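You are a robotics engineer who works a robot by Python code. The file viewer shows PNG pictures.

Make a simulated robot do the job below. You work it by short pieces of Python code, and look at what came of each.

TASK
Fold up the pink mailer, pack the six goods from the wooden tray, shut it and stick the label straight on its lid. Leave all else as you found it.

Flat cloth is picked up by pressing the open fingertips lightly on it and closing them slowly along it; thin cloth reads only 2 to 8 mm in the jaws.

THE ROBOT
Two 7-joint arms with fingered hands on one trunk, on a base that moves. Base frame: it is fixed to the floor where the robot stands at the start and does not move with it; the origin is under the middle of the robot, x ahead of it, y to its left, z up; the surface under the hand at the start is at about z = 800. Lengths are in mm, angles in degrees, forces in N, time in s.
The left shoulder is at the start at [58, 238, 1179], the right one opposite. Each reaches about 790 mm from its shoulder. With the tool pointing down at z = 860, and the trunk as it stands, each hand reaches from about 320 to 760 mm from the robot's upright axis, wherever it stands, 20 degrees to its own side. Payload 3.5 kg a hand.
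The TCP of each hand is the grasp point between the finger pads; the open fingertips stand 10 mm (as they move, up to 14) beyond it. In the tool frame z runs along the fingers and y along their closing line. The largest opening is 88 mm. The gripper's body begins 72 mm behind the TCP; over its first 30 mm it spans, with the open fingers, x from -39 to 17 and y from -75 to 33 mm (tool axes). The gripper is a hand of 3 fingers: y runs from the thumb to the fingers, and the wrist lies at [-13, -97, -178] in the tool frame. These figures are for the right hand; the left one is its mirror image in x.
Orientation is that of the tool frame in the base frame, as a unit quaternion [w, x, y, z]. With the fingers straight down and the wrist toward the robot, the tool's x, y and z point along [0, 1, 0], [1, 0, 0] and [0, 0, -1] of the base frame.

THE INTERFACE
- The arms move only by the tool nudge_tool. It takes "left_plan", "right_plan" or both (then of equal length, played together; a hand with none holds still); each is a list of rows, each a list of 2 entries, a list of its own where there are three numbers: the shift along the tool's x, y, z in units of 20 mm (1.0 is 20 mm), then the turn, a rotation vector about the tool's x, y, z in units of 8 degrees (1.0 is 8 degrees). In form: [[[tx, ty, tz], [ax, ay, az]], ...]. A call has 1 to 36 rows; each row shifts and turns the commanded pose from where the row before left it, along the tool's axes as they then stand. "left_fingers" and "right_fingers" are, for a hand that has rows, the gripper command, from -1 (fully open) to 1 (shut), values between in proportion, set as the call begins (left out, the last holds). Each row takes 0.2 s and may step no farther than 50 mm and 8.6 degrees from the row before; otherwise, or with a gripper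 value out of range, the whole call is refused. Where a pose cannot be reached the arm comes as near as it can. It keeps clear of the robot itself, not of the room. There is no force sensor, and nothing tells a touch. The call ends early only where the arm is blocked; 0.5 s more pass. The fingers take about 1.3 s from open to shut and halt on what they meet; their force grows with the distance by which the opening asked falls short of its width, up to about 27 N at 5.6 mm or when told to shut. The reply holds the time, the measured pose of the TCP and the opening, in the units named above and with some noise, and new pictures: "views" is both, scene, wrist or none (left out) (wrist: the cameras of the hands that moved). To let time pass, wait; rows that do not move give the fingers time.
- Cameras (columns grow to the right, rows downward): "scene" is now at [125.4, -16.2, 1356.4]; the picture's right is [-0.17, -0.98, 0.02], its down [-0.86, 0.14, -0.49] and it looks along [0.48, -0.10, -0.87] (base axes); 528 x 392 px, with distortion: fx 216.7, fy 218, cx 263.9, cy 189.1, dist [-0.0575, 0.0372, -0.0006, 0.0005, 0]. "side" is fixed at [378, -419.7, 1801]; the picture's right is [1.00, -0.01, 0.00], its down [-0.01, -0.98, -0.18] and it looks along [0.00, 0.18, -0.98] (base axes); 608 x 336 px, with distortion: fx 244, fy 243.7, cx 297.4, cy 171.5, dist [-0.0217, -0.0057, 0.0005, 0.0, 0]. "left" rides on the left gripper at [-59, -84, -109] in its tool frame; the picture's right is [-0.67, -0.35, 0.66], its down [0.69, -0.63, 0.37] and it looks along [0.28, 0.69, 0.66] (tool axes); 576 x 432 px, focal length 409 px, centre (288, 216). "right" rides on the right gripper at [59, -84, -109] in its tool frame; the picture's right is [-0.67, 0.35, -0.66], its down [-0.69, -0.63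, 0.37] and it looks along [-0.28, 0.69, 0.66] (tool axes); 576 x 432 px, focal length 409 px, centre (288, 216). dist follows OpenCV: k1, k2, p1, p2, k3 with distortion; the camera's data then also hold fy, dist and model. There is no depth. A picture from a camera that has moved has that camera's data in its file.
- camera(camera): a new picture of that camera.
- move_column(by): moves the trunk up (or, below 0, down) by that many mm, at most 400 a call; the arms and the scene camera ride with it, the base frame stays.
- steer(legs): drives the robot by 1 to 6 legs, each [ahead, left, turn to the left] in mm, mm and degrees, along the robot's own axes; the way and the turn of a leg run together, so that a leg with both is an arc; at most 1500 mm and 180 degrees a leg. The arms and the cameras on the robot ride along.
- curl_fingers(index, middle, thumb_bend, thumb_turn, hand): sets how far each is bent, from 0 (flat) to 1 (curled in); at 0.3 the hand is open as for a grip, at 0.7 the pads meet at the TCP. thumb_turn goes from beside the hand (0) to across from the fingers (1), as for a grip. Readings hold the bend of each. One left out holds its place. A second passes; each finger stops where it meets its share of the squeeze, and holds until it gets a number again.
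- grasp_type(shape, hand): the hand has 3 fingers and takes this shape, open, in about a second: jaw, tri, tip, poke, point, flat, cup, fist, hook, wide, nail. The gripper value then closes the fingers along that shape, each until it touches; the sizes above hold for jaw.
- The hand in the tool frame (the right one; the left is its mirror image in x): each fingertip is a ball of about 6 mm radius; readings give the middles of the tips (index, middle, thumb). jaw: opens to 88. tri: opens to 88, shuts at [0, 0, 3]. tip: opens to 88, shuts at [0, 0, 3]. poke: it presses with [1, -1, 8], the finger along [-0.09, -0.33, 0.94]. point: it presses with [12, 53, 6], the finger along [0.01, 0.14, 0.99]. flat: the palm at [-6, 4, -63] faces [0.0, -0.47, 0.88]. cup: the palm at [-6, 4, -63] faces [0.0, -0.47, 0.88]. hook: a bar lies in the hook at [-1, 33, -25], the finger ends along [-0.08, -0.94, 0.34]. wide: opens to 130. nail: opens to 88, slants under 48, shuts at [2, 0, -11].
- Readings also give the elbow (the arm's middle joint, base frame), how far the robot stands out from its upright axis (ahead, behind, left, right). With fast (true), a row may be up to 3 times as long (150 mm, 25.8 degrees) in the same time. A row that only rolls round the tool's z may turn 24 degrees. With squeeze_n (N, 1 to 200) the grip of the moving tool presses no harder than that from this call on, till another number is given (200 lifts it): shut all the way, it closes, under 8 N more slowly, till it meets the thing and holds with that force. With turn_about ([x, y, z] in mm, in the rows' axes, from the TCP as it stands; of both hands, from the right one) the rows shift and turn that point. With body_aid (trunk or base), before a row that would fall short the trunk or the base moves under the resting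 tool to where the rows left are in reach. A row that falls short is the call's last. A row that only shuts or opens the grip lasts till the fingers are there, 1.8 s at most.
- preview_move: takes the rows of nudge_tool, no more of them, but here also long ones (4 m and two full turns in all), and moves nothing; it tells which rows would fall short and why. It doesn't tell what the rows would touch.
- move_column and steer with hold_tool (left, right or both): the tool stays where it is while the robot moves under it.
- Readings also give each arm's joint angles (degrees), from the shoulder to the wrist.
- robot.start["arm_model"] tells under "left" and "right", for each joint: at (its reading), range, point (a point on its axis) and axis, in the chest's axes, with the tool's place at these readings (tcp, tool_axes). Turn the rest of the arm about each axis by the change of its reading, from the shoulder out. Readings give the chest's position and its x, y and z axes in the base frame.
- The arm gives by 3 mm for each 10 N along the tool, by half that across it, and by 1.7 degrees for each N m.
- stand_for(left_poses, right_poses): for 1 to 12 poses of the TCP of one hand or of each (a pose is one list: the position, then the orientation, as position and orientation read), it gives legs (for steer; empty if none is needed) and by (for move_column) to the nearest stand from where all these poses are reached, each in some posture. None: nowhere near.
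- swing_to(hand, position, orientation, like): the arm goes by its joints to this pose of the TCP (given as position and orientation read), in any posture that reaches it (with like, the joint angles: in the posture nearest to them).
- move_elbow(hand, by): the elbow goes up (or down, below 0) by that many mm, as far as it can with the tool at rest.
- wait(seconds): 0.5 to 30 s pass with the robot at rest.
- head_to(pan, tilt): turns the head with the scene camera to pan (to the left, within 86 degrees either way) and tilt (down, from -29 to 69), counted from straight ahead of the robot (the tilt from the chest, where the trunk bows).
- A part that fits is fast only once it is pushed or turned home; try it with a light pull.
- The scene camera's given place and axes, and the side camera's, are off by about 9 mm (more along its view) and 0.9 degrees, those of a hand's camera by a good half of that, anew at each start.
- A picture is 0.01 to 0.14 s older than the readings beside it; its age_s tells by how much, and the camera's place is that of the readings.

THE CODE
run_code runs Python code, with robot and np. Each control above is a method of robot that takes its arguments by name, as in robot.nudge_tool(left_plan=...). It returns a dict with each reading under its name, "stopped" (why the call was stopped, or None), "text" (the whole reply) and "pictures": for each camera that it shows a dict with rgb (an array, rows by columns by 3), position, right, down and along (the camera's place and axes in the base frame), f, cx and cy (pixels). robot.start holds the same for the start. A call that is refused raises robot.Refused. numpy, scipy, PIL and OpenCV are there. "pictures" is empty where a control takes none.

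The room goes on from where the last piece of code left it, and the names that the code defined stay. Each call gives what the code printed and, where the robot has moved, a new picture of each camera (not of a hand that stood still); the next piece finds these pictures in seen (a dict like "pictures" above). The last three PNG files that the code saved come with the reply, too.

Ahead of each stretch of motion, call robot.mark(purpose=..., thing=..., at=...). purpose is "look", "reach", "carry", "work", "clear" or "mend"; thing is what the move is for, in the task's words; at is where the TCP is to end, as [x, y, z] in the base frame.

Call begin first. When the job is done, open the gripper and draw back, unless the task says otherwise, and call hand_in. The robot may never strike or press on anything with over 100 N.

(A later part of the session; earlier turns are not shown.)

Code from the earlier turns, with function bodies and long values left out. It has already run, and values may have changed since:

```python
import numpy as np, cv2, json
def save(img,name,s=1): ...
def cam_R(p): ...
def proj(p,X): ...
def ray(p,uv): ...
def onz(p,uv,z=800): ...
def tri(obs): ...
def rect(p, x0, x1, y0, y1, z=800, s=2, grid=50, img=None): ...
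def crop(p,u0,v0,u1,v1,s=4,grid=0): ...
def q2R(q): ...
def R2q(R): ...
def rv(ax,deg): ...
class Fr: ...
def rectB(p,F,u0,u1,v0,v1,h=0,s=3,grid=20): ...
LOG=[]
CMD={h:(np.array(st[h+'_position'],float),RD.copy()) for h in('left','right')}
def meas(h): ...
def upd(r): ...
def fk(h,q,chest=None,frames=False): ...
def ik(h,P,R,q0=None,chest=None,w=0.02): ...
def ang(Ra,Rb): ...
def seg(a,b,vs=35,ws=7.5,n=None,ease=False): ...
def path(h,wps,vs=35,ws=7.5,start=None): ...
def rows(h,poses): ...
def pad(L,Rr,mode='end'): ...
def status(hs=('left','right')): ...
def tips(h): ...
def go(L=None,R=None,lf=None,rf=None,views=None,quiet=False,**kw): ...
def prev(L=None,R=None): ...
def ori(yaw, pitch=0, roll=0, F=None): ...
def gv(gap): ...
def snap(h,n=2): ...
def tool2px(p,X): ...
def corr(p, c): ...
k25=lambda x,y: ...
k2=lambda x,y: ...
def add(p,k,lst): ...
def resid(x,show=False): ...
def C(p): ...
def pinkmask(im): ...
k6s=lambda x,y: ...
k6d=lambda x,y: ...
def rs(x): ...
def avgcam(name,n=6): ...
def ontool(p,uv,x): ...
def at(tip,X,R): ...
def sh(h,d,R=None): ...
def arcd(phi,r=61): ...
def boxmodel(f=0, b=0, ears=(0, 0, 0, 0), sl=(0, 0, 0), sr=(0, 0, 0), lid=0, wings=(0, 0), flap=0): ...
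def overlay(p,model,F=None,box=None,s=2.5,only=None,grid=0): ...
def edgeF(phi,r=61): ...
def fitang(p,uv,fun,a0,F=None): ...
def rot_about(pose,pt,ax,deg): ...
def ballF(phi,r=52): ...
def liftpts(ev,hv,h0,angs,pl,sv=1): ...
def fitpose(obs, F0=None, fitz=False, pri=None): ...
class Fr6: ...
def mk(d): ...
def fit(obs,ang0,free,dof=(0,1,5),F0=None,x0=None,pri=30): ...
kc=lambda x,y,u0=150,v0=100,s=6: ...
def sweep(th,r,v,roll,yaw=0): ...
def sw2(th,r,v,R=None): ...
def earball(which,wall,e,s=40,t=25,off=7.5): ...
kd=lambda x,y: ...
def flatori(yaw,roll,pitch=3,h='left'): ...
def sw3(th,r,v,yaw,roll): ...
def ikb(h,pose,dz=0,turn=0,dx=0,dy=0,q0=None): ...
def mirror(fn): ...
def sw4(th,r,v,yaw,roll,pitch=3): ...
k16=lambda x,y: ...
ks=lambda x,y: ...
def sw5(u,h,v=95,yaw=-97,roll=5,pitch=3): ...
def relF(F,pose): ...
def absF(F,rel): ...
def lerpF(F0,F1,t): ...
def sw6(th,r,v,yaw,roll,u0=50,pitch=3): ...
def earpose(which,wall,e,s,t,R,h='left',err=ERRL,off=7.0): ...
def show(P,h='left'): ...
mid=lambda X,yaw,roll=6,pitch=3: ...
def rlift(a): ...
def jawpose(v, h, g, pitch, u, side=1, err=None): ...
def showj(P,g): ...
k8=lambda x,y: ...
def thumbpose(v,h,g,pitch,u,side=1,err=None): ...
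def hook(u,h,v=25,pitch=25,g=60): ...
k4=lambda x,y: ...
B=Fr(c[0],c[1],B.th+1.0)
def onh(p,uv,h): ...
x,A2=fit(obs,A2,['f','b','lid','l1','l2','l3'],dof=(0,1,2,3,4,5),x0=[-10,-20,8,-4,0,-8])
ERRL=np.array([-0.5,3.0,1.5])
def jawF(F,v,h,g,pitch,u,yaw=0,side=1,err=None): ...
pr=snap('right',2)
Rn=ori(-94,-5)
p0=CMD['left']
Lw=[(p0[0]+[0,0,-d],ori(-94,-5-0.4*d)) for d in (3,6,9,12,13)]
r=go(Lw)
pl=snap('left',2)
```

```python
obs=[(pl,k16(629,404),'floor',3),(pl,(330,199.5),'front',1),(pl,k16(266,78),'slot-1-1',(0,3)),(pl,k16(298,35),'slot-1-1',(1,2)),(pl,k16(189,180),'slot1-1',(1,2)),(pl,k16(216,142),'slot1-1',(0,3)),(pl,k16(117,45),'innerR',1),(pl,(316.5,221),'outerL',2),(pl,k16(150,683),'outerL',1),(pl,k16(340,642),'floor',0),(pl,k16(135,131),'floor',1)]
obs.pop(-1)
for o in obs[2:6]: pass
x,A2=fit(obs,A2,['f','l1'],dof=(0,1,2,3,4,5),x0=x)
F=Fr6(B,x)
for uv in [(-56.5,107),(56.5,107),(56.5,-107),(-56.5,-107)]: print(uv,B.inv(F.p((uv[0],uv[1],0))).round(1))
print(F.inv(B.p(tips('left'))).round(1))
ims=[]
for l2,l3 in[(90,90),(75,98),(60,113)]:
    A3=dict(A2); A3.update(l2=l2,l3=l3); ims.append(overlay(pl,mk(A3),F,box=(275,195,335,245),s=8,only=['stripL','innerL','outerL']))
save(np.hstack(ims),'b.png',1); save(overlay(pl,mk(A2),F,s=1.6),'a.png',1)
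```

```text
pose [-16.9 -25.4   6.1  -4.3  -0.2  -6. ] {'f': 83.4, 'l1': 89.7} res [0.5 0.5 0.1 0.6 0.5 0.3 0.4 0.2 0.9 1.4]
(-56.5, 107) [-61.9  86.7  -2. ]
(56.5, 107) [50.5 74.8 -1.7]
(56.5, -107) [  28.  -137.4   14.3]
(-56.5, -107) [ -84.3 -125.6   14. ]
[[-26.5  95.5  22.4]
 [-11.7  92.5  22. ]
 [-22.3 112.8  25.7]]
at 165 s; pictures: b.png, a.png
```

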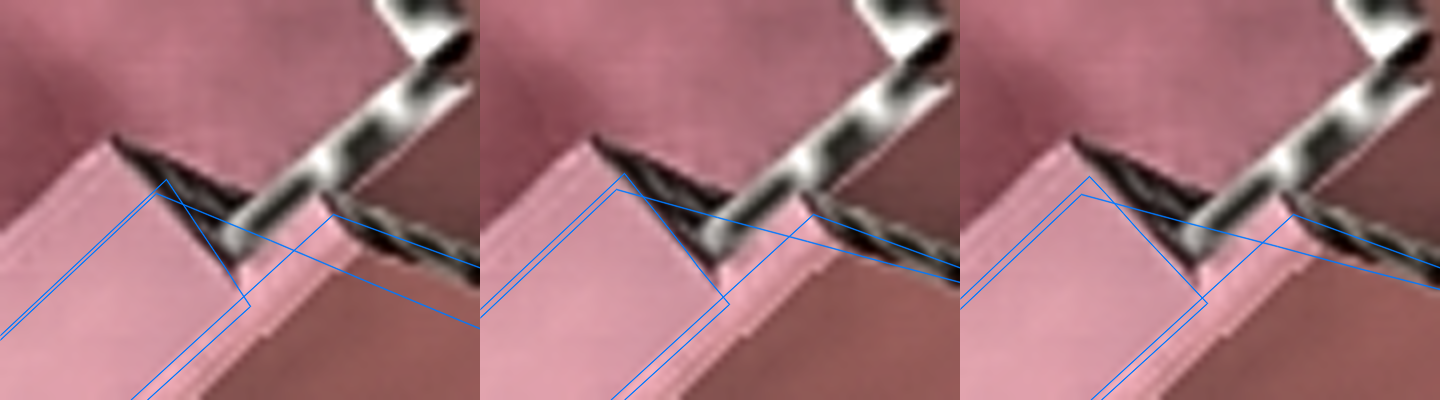

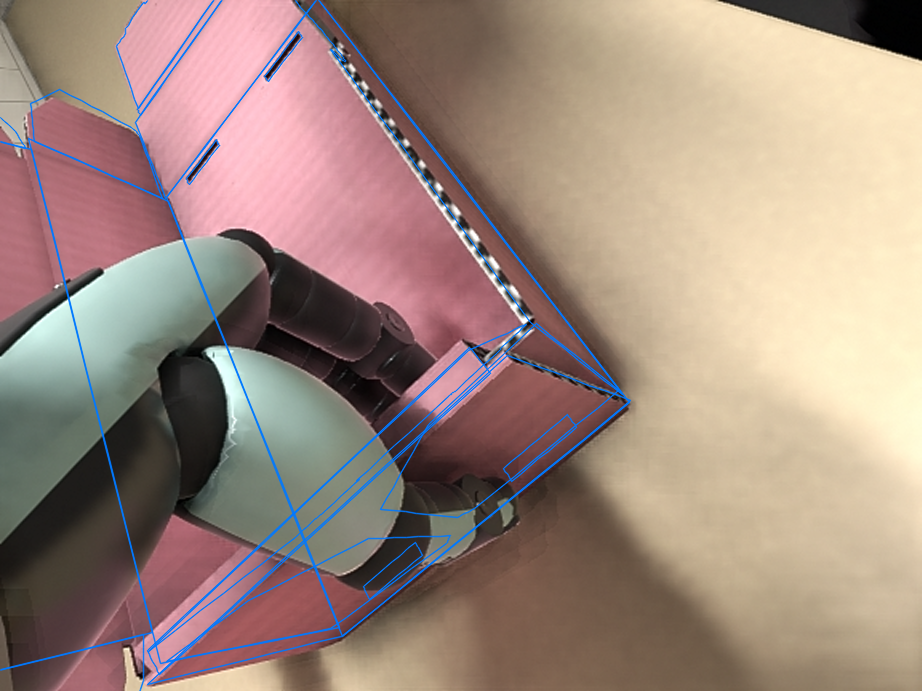

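```python
Bo=B; c=F.p((0,107.3,0)); B=Fr(0,0,B.th-6.0); o=c-B.R@np.array([0,107.3,0]); B=Fr(o[0],o[1],B.th); print(B.o,B.th); status()
ANG=dict(A2); ANG.update(l1=90,l2=68,l3=112,b=84,lid=-4,flap=0,eFL=90,eBL=90)
ERRR=np.array([0,3,0.])
THC=np.array([0,-7.5,2.5])
def press(u,v,h,yaw=72,pitch=17): return at(THC,np.array([u,v,h])-ERRR,ori(yaw,pitch))
Rw=[sh('right',(2,0,1)),sh('right',(6,0,6)),sh('right',(12,0,24)),sh('right',(8,0,48))]
Rw2=path('right',[(B.p((25,60,236)),ori(22,15)),press(12,72,170,48),press(22,96,110,70),press(25,100,90)],start=Rw[-1],vs=45,ws=8)
print(len(Rw2)); r=prev(R=Rw+Rw2)
q=None
for p in Rw+Rw2:
    q,e,a=ik('right',p[0],p[1],q); print(B.inv(p[0]).round(0),q.round(0),round(e,1),B.inv(p[0]+p[1]@np.array([-39,-20,-95])).round(0),B.inv(p[0]+p[1]@np.array([0,45,-40])).round(0))
```

```text
[ 390.74651329 -128.6130198   800.        ] -18.4
left B [-22.  104.2  23.9] err [-1.8  1.1  3.1] aerr [-0.3 -0.3  0.6] gap 13.4 bend [0.7, 0.67, 0.65, 1.0] q [46.9, 28.2, -33.2, 103.8, 101.1, -112.4, 0.9] elb [301.5, 274.4, 920.0]
   tips(B) [[-26.5, 97.2, 21.3], [-11.8, 94.2, 21.1], [-22.3, 114.8, 23.3]] tool [[-4.9, 7.1, 1.4], [9.7, 10.8, 1.0], [0.1, -10.3, 2.4]]
right B [ 62.9  57.3 196.3] err [-0.1  2.2  2.8] aerr [-0.3 -0.3  0.6] gap 0.0 bend [0.63, 0.64, 0.7, 1.0] q [57.3, -0.2, -28.6, 111.1, 44.7, -145.0, 96.8] elb [218.5, -231.9, 928.9]
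   tips(B) [[77.1, 62.5, 198.6], [73.5, 47.5, 192.6], [65.2, 58.1, 194.8]] tool [[4.0, 14.7, 1.6], [-10.6, 8.5, 6.2], [0.6, 1.9, 2.1]]
11
every row is in reach
right fingertips at the last pose, as now bent (base frame): [[455.0, -22.0, 897.0], [464.0, -34.0, 890.0], [451.0, -35.0, 893.0]]
[ 65.  55. 194.] [  57.    1.  -28.  111.   45. -144.   97.] 0.0 [ 24.  13. 281.] [ 98.  57. 245.]
[ 69.  55. 200.] [  58.    1.  -28.  110.   45. -144.   96.] 0.0 [ 28.  13. 286.] [102.  57. 250.]
[ 75.  55. 218.] [  61.   -0.  -25.  108.   46. -146.   96.] 0.0 [ 34.  13. 304.] [108.  57. 268.]
[ 71.  55. 242.] [  63.   -4.  -21.  109.   48. -151.   95.] 0.0 [ 30.  13. 328.] [104.  57. 292.]
[ 56.  57. 240.] [  61.   -4.  -21.  113.   51. -151.   92.] 0.0 [ 19.  11. 326.] [ 88.  62. 290.]
[ 40.  58. 238.] [  59.   -3.  -21.  117.   55. -151.   89.] 0.0 [  9.   9. 324.] [ 72.  67. 288.]
[ 25.  60. 236.] [  57.   -3.  -21.  120.   59. -150.   85.] 0.0 [ -1.   7. 323.] [ 56.  72. 286.]
[ 23.  63. 221.] [  55.    2.  -23.  122.   59. -139.   78.] 0.0 [  2.   8. 307.] [ 52.  79. 271.]
[ 21.  67. 205.] [  53.    6.  -24.  122.   59. -129.   70.] 0.0 [  6.   9. 291.] [ 47.  85. 256.]
[ 18.  70. 190.] [  50.    8.  -24.  122.   59. -120.   61.] 0.0 [ 10.  10. 275.] [ 42.  91. 241.]
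[ 16.  74. 175.] [  48.   10.  -24.  121.   60. -111.   51.] 0.0 [ 14.  13. 260.] [ 37.  97. 226.]
[ 19.  82. 155.] [  46.   11.  -24.  118.   62. -103.   40.] 0.0 [ 24.  21. 240.] [ 37. 108. 206.]
[ 22.  91. 135.] [ 45.  12. -24. 113.  66. -96.  28.] 0.0 [ 35.  31. 220.] [ 36. 118. 186.]
[ 24.  99. 115.] [ 45.  11. -24. 107.  71. -91.  17.] 0.0 [ 45.  42. 200.] [ 35. 129. 166.]
[ 27. 103.  95.] [ 44.  11. -24. 104.  71. -88.  11.] 0.0 [ 50.  46. 180.] [ 37. 133. 146.]
at 165 s; pictures: scene, side
```

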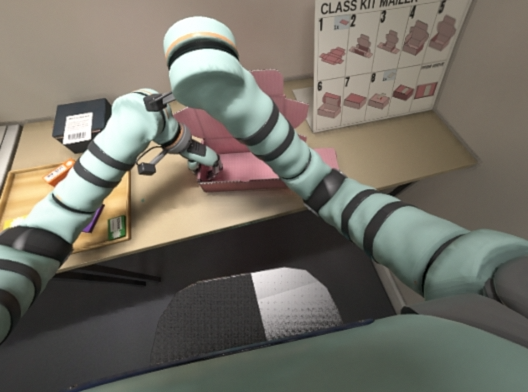

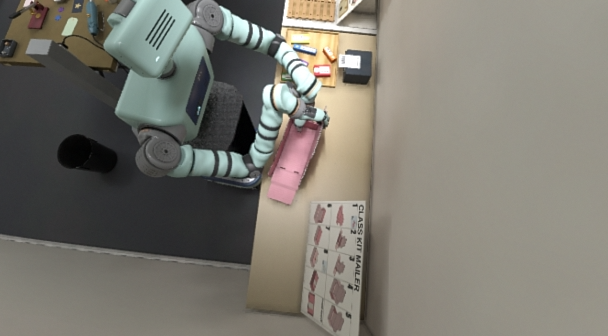

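```python
import inspect
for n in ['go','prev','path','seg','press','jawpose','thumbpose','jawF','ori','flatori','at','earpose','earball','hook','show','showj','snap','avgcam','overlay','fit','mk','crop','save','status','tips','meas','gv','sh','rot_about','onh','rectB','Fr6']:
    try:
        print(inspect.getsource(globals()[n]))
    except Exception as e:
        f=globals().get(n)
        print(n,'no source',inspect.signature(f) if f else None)
status()
print(len(Rw),len(Rw2))
```

```text
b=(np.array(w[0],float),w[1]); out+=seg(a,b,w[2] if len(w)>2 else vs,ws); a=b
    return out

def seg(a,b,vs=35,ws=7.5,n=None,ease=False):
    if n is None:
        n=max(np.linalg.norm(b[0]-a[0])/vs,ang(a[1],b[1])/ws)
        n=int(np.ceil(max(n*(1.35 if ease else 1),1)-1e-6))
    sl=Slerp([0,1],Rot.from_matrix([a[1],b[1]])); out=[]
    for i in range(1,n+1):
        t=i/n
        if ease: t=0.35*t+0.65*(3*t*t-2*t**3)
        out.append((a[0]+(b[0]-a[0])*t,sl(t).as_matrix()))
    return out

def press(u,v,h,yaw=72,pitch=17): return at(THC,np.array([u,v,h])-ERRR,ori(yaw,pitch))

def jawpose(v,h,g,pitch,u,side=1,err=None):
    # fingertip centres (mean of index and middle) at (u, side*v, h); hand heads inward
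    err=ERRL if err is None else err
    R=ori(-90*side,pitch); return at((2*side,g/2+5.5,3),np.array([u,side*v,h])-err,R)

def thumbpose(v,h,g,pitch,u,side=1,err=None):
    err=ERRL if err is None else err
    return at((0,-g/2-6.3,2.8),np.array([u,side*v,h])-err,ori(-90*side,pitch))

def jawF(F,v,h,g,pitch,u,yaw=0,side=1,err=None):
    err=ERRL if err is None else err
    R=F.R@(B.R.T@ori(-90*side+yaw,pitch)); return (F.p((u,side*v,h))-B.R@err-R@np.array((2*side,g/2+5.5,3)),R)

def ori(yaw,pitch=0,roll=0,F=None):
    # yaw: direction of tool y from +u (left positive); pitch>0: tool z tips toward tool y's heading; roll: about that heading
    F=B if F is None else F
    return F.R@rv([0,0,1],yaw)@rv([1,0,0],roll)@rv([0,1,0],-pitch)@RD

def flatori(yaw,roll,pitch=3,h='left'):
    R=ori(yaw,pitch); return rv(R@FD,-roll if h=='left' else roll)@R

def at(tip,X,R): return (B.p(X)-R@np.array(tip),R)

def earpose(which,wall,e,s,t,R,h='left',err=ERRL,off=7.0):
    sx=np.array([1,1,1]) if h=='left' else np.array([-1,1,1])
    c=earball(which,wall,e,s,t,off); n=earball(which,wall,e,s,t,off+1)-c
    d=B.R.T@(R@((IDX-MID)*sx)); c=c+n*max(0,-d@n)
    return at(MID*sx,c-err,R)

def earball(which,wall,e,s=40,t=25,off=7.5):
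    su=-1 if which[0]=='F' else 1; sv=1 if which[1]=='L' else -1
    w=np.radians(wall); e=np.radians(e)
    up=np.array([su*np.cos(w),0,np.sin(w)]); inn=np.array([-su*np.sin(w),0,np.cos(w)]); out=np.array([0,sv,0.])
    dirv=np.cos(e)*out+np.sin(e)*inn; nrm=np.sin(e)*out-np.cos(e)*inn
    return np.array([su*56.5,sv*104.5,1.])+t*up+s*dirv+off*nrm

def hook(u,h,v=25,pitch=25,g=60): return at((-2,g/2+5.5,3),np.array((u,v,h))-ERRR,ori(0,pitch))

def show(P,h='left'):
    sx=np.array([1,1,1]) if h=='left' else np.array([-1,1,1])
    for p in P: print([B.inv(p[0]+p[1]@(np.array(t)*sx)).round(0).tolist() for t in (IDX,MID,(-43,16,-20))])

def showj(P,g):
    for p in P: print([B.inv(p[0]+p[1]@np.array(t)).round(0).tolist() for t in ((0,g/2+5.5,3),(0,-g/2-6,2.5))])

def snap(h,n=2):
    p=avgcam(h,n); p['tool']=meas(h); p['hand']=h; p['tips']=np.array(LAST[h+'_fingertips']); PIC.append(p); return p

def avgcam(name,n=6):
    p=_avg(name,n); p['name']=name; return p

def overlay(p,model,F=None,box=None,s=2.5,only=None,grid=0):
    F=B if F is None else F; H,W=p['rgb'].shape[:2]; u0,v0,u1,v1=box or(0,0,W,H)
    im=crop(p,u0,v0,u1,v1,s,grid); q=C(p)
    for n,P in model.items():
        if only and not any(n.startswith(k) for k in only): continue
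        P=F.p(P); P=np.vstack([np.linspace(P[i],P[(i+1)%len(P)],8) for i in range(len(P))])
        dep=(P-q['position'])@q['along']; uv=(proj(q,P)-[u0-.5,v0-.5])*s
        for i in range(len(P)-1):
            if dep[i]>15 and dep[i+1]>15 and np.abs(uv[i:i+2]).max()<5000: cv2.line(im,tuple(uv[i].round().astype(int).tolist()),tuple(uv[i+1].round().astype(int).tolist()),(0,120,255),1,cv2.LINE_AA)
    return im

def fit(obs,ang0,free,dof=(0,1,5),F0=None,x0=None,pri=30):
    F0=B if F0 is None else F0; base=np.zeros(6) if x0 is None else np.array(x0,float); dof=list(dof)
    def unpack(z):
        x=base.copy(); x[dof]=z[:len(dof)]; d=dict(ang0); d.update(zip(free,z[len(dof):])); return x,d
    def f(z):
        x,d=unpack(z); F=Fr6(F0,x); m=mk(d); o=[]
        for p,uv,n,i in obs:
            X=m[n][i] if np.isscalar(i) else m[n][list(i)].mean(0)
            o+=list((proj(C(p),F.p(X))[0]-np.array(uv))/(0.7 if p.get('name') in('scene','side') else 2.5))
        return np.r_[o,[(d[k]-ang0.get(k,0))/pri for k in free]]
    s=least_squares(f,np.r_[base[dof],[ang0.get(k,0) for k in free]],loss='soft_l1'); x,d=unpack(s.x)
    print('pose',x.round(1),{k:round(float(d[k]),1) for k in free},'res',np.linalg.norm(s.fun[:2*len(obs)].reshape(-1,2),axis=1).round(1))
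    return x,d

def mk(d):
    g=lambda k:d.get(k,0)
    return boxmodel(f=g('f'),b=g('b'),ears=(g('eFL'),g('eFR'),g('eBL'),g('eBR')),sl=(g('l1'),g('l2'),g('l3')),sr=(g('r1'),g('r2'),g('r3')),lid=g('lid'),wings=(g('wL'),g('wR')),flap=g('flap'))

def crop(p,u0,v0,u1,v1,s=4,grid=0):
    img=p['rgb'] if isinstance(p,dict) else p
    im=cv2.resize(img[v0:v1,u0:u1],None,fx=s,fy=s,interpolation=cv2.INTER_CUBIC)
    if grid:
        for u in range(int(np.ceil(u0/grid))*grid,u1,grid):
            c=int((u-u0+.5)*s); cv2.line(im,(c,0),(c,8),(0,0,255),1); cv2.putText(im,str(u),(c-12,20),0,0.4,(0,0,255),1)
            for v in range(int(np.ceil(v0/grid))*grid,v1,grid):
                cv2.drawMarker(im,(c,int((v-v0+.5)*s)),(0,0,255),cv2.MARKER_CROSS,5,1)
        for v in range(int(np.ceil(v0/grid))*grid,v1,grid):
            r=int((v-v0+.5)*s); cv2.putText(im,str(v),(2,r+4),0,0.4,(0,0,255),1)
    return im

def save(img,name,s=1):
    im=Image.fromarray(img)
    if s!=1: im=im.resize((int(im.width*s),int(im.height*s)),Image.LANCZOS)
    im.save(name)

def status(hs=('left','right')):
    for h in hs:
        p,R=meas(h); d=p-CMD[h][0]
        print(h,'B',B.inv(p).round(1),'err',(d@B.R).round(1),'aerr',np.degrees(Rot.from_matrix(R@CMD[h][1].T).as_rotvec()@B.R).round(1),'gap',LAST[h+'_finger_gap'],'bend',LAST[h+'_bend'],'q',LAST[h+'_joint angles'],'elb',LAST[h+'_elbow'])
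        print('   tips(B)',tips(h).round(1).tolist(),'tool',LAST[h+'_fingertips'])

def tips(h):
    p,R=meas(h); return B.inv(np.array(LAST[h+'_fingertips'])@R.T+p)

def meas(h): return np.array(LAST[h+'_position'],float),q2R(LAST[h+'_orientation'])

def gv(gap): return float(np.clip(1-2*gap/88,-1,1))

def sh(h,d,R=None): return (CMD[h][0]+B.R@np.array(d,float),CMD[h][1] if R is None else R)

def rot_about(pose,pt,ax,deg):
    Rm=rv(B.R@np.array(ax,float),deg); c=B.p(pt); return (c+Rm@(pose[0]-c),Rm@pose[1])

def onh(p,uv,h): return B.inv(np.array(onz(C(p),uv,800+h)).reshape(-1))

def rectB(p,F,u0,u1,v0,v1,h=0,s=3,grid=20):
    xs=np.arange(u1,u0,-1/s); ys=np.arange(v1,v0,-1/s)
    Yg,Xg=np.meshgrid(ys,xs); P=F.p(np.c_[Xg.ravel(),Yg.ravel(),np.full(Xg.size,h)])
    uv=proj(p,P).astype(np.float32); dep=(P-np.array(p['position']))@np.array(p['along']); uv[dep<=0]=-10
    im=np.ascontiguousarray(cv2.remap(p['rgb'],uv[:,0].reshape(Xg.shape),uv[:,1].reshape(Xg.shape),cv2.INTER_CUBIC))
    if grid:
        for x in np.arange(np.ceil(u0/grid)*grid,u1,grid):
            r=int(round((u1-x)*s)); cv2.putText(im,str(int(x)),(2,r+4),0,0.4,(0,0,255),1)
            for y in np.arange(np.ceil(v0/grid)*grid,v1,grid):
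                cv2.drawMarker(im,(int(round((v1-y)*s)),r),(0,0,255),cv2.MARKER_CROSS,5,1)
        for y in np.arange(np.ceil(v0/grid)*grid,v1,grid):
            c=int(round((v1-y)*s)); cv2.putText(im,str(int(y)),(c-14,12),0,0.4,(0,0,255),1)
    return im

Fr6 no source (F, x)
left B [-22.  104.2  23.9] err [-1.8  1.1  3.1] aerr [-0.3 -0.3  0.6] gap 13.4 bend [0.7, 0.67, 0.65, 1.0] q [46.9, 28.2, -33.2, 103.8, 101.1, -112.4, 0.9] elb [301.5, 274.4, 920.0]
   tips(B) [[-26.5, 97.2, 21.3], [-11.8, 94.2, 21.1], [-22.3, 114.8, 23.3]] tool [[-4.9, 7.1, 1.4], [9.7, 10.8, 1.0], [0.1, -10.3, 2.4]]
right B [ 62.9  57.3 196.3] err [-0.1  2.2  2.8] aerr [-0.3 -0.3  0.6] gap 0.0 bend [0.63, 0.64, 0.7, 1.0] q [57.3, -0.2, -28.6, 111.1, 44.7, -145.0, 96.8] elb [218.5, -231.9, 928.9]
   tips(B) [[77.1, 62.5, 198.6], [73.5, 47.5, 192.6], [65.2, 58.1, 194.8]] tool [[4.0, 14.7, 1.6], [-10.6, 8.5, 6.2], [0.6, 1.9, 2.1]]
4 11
at 165 s; pictures: none, as the robot has not moved
```

```python
print(ANG,THC,ERRL,ERRR)
for p in Rw+Rw2: print(B.inv(p[0]).round(0),(B.R.T@p[1][:,2]).round(2),(B.R.T@p[1][:,1]).round(2))
sc=avgcam('scene',6); sd=avgcam('side',6)
save(crop(sc,60,40,400,330,3),'a.png'); save(crop(sd,200,20,420,200,4),'b.png')
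```

```text
{'f': np.float64(83.39780583261488), 'b': 84, 'eBL': 90, 'eFL': 90, 'eFR': -9, 'lid': -4, 'wL': np.float64(-2.323288240212261), 'eBR': np.float64(1.6693277630740668), 'l1': 90, 'l2': 68, 'l3': 112, 'flap': 0} [ 0.  -7.5  2.5] [-0.5  3.   1.5] [0. 3. 0.]
[ 65.  55. 194.] [ 0.26  0.02 -0.97] [0.96 0.07 0.26]
[ 69.  55. 200.] [ 0.26  0.02 -0.97] [0.96 0.07 0.26]
[ 75.  55. 218.] [ 0.26  0.02 -0.97] [0.96 0.07 0.26]
[ 71.  55. 242.] [ 0.26  0.02 -0.97] [0.96 0.07 0.26]
[ 56.  57. 240.] [ 0.25  0.04 -0.97] [0.95 0.17 0.26]
[ 40.  58. 238.] [ 0.25  0.07 -0.97] [0.93 0.27 0.26]
[ 25.  60. 236.] [ 0.24  0.1  -0.97] [0.9  0.36 0.26]
[ 23.  63. 221.] [ 0.23  0.13 -0.96] [0.85 0.46 0.27]
[ 21.  67. 205.] [ 0.22  0.16 -0.96] [0.79 0.55 0.28]
[ 18.  70. 190.] [ 0.21  0.19 -0.96] [0.72 0.64 0.28]
[ 16.  74. 175.] [ 0.2   0.22 -0.96] [0.64 0.71 0.29]
[ 19.  82. 155.] [ 0.17  0.24 -0.96] [0.54 0.79 0.29]
[ 22.  91. 135.] [ 0.13  0.26 -0.96] [0.44 0.85 0.29]
[ 24.  99. 115.] [ 0.1   0.27 -0.96] [0.33 0.9  0.29]
[ 27. 103.  95.] [ 0.09  0.28 -0.96] [0.3  0.91 0.29]
at 165 s; pictures: a.png, b.png
```

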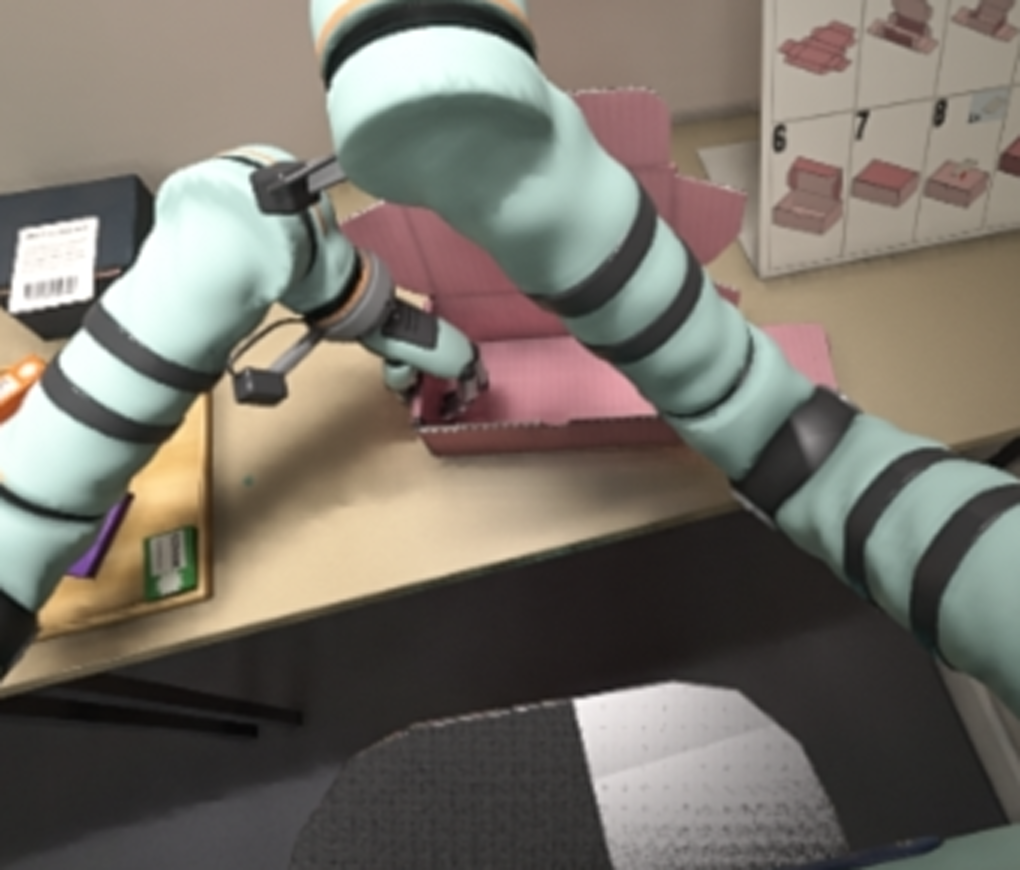

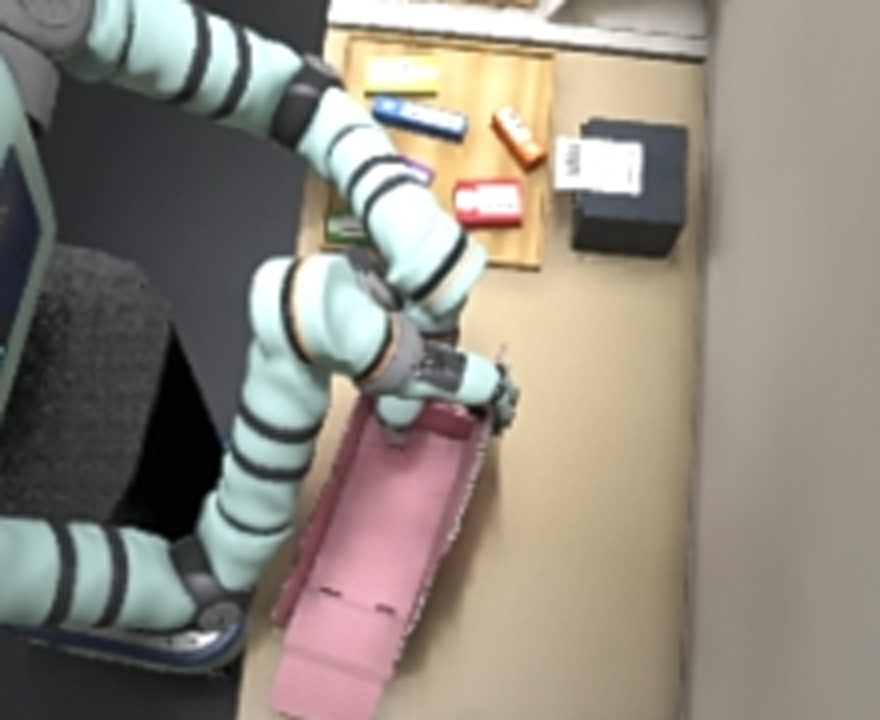

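```python
robot.mark(purpose='clear',thing='pink mailer flap',at=Rw[-1][0].round().tolist())
r=go(R=Rw,rf=gv(50)); status(['left'])
sc=avgcam('scene',6); sd=avgcam('side',6); pr=snap('right'); pl=snap('left')
save(np.hstack([pl['rgb'],pr['rgb']]),'c.png',1.4)
save(crop(sc,60,40,400,330,3),'a.png'); save(crop(sd,200,20,420,220,4),'b.png')
```

```text
t 165.9
right B [ 70.1  59.5 242.3] err [-0.9  4.4  0.8] aerr [-0.3 -0.   0.3] gap 48.4 bend [0.37, 0.49, 0.55, 1.0] q [63.9, -4.5, -21.6, 108.8, 51.0, -155.1, 99.0] elb [237.8, -205.9, 955.2]
   tips(B) [[111.4, 67.6, 249.1], [100.1, 53.1, 245.9], [43.9, 57.4, 233.2]] tool [[5.0, 42.2, 4.3], [-8.6, 29.4, 4.2], [-0.1, -27.7, 2.0]]
left B [-22.2 103.3  24.6] err [-2.   0.2  3.8] aerr [-0.4 -0.   0.5] gap 12.0 bend [0.7, 0.68, 0.66, 1.0] q [47.0, 28.2, -33.3, 104.1, 101.2, -112.4, 1.2] elb [301.5, 274.4, 920.0]
   tips(B) [[-25.3, 95.5, 21.3], [-13.0, 94.2, 21.0], [-23.5, 112.9, 24.7]] tool [[-3.5, 8.1, 1.9], [8.8, 10.0, 1.9], [-0.9, -9.5, 1.5]]
at 166 s; pictures: scene, right, side, c.png, a.png, b.png
```

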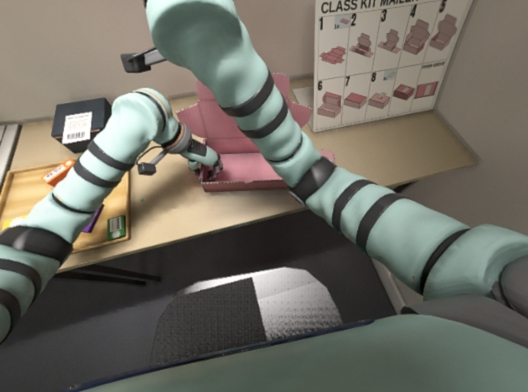

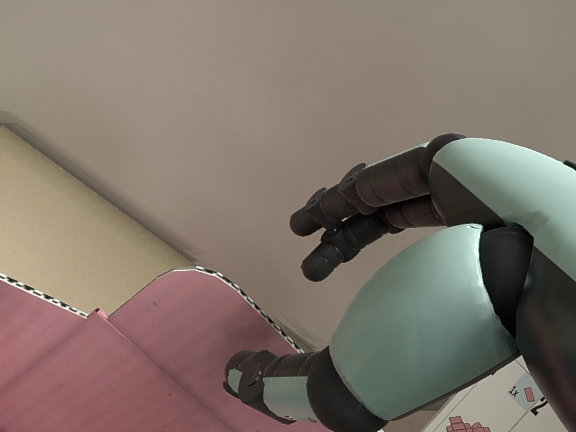

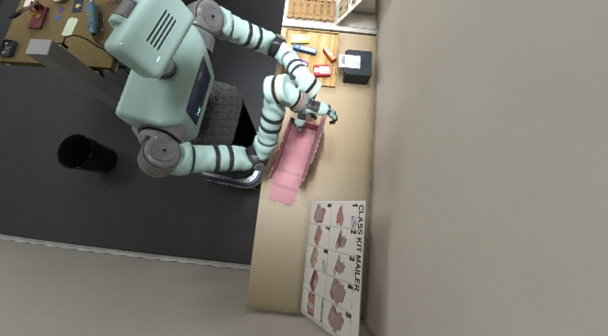

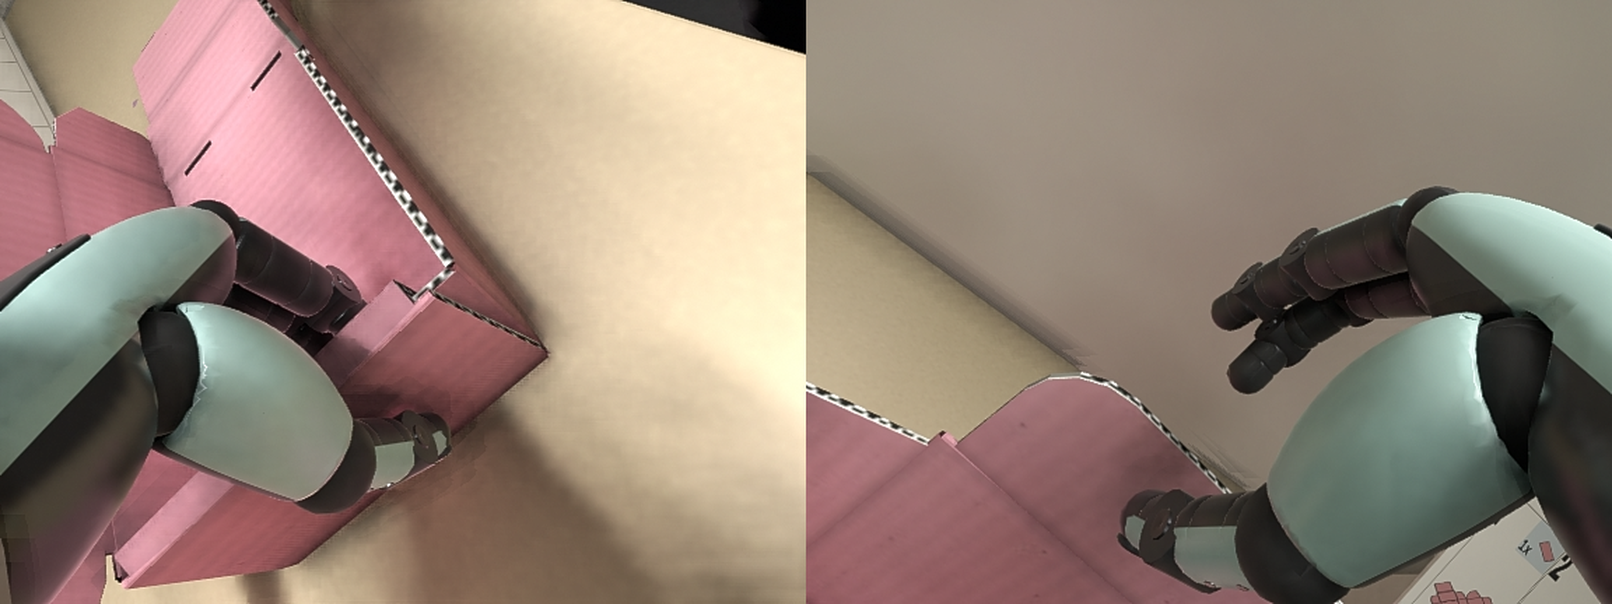

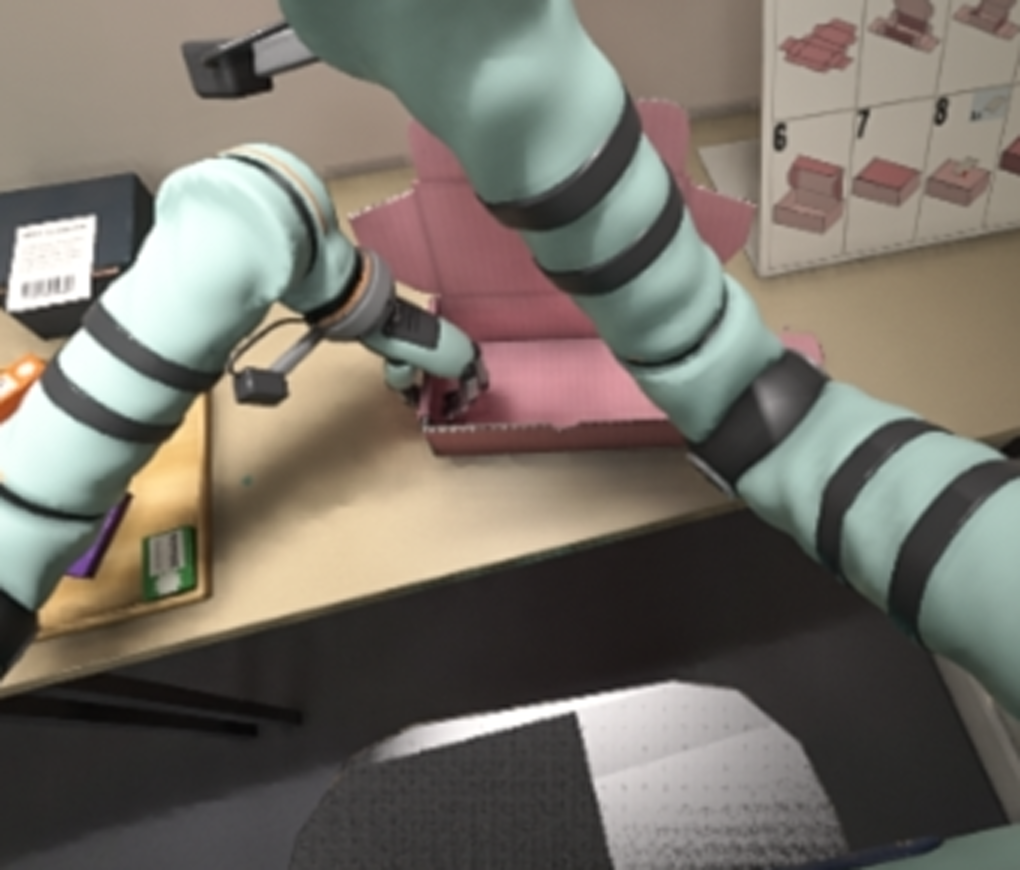

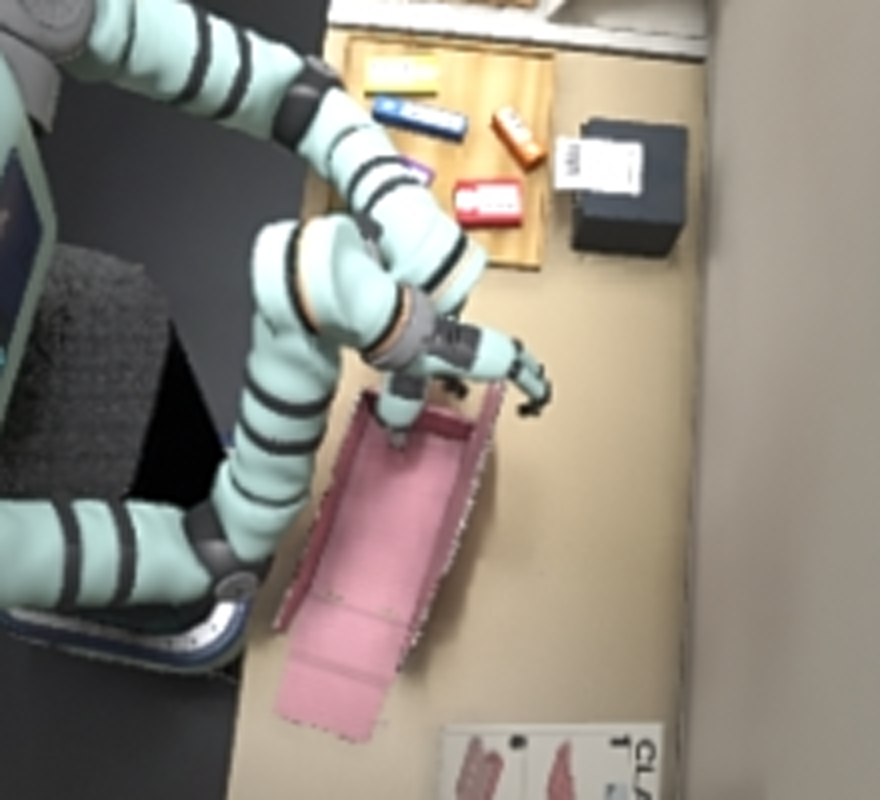

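```python
k14=lambda x,y:((x+.5)/1.4-.5,(y+.5)/1.4-.5)
obs=[(pl,k14(547,352),'floor',3),(pl,k14(452,263),'front',1),(pl,k14(428,291),'outerL',2),(pl,k14(122,586),'outerL',1),(pl,k14(296,565),'floor',0),
(pl,k14(252,90),'slot-1-1',(0,3)),(pl,k14(279,54),'slot-1-1',(1,2)),(pl,k14(210,143),'slot1-1',(0,3)),(pl,k14(186,173),'slot1-1',(1,2)),(pl,k14(397,282),'strip'+'L',2)]
x,d=fit(obs,ANG,['f','l1','l2'],dof=(0,1,2,3,4,5))
d['l3']=180-d['l2']
F=Fr6(B,x)
save(overlay(pl,mk(d),F,None,2),'a.png'); save(overlay(pr,mk(d),F,None,2),'b.png');save(overlay(sd,mk(d),F,(240,90,360,220),7),'c.png')
print([F.p(mk(d)['stripL'][i]) .round(1) for i in range(4)],[B.inv(F.p(mk(d)['stripL'][i])).round(1) for i in range(4)])
```

```text
pose [ 2.1 -0.5 -0.4 -0.  -0.3  0.9] {'f': 83.0, 'l1': 90.2, 'l2': 71.9} res [0.4 0.1 0.3 0.5 0.8 0.1 0.5 0.1 1.  0.6]
[array([474.6, -43.4, 863.1]), array([472.9, -48.9, 865. ]), array([372.7, -17.2, 864.5]), array([374.5, -11.8, 862.6])] [array([ 52.7, 107.3,  63.1]), array([ 52.7, 101.6,  65. ]), array([-52.2, 100. ,  64.5]), array([-52.3, 105.7,  62.6])]
at 166 s; pictures: a.png, b.png, c.png
```

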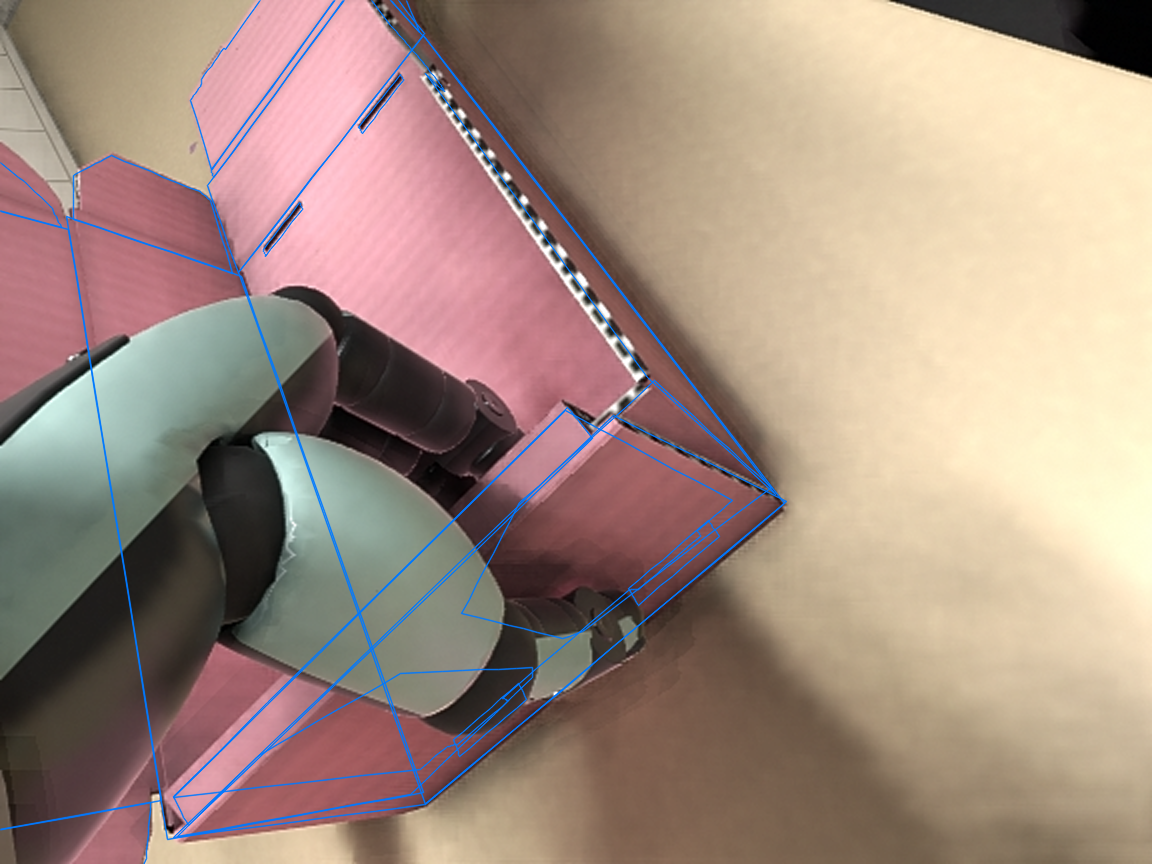

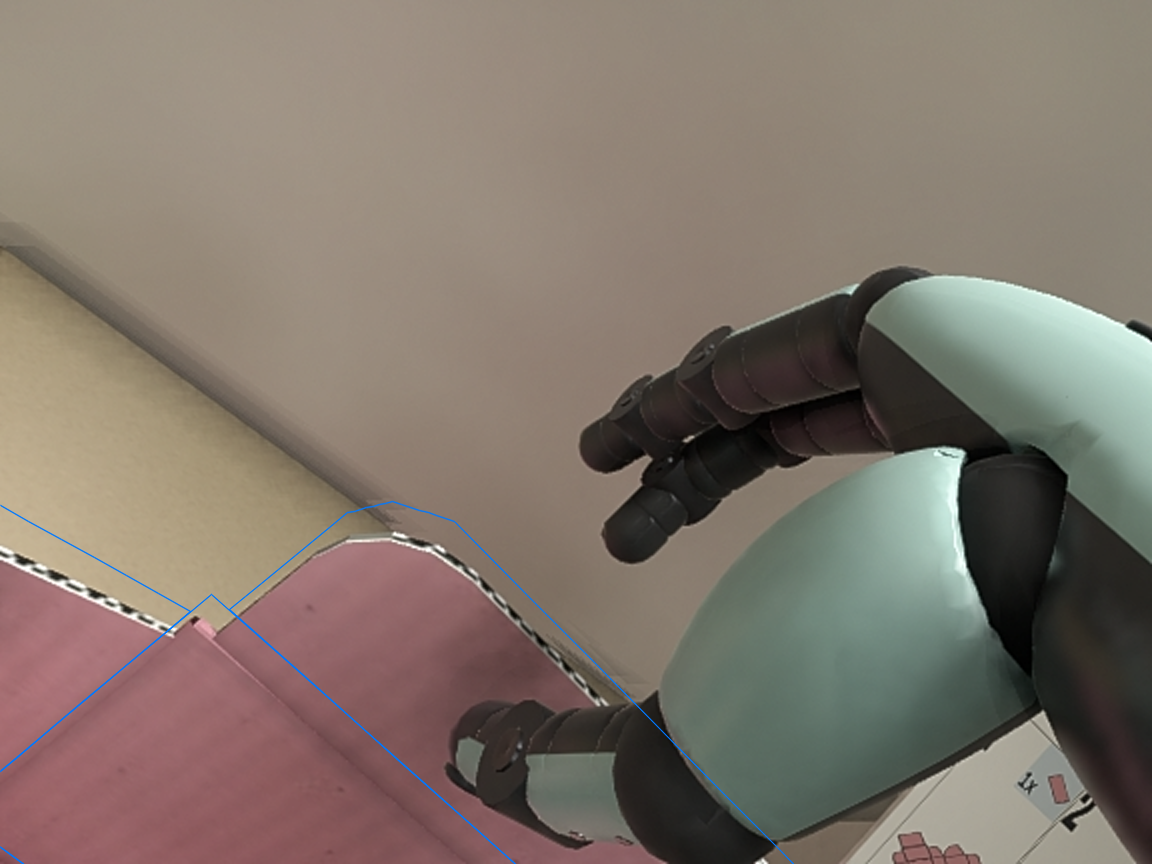

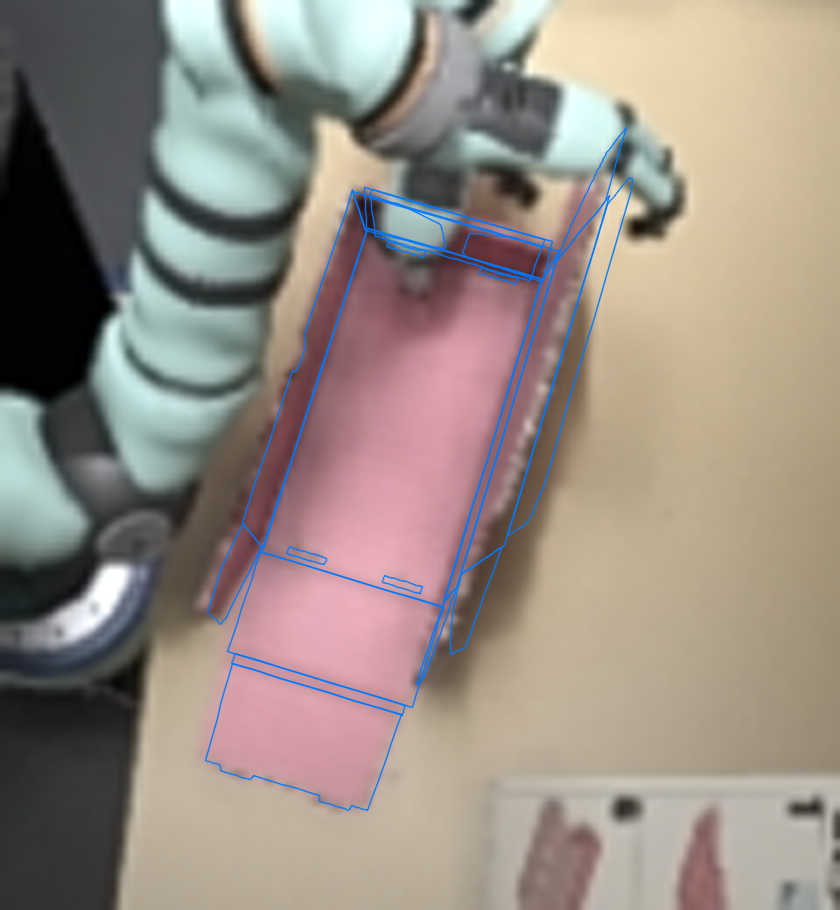

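```python
ANG.update(d); ANG['b']=87
robot.mark(purpose='reach',thing='pink mailer left side wall top',at=Rw2[-1][0].round().tolist())
r=go(R=Rw2,rf=1); status(['left'])
sc=avgcam('scene',6); sd=avgcam('side',6); pr=snap('right'); pl=snap('left')
save(np.hstack([pl['rgb'],pr['rgb']]),'c.png',1.6)
save(overlay(pr,mk(ANG),F,None,2,only=['outerL','stripL','innerL','slot']),'b.png')
```

```text
t 168.6
right B [ 26.  108.3  94.7] err [-1.   5.1  0.1] aerr [-0.3  0.3 -0.1] gap 0.1 bend [0.67, 0.71, 0.7, 1.0] q [49.4, 19.7, -33.9, 104.8, 71.4, -78.3, 17.0] elb [183.7, -336.0, 914.5]
   tips(B) [[23.5, 116.9, 92.9], [36.2, 107.6, 92.1], [25.1, 105.2, 90.5]] tool [[5.1, 6.6, 3.9], [-9.9, 1.7, 3.2], [-0.1, -4.2, 3.1]]
left B [-22.3 103.   24.2] err [-2.1 -0.1  3.4] aerr [-0.5 -0.4  0.7] gap 11.8 bend [0.7, 0.69, 0.66, 1.0] q [46.6, 28.1, -33.2, 104.3, 100.6, -112.2, 0.8] elb [301.4, 272.0, 920.3]
   tips(B) [[-25.4, 95.2, 20.9], [-12.9, 94.6, 22.0], [-23.7, 112.6, 24.3]] tool [[-3.5, 8.1, 1.9], [9.0, 9.1, 0.7], [-0.9, -9.5, 1.5]]
at 169 s; pictures: scene, right, side, c.png, b.png
```

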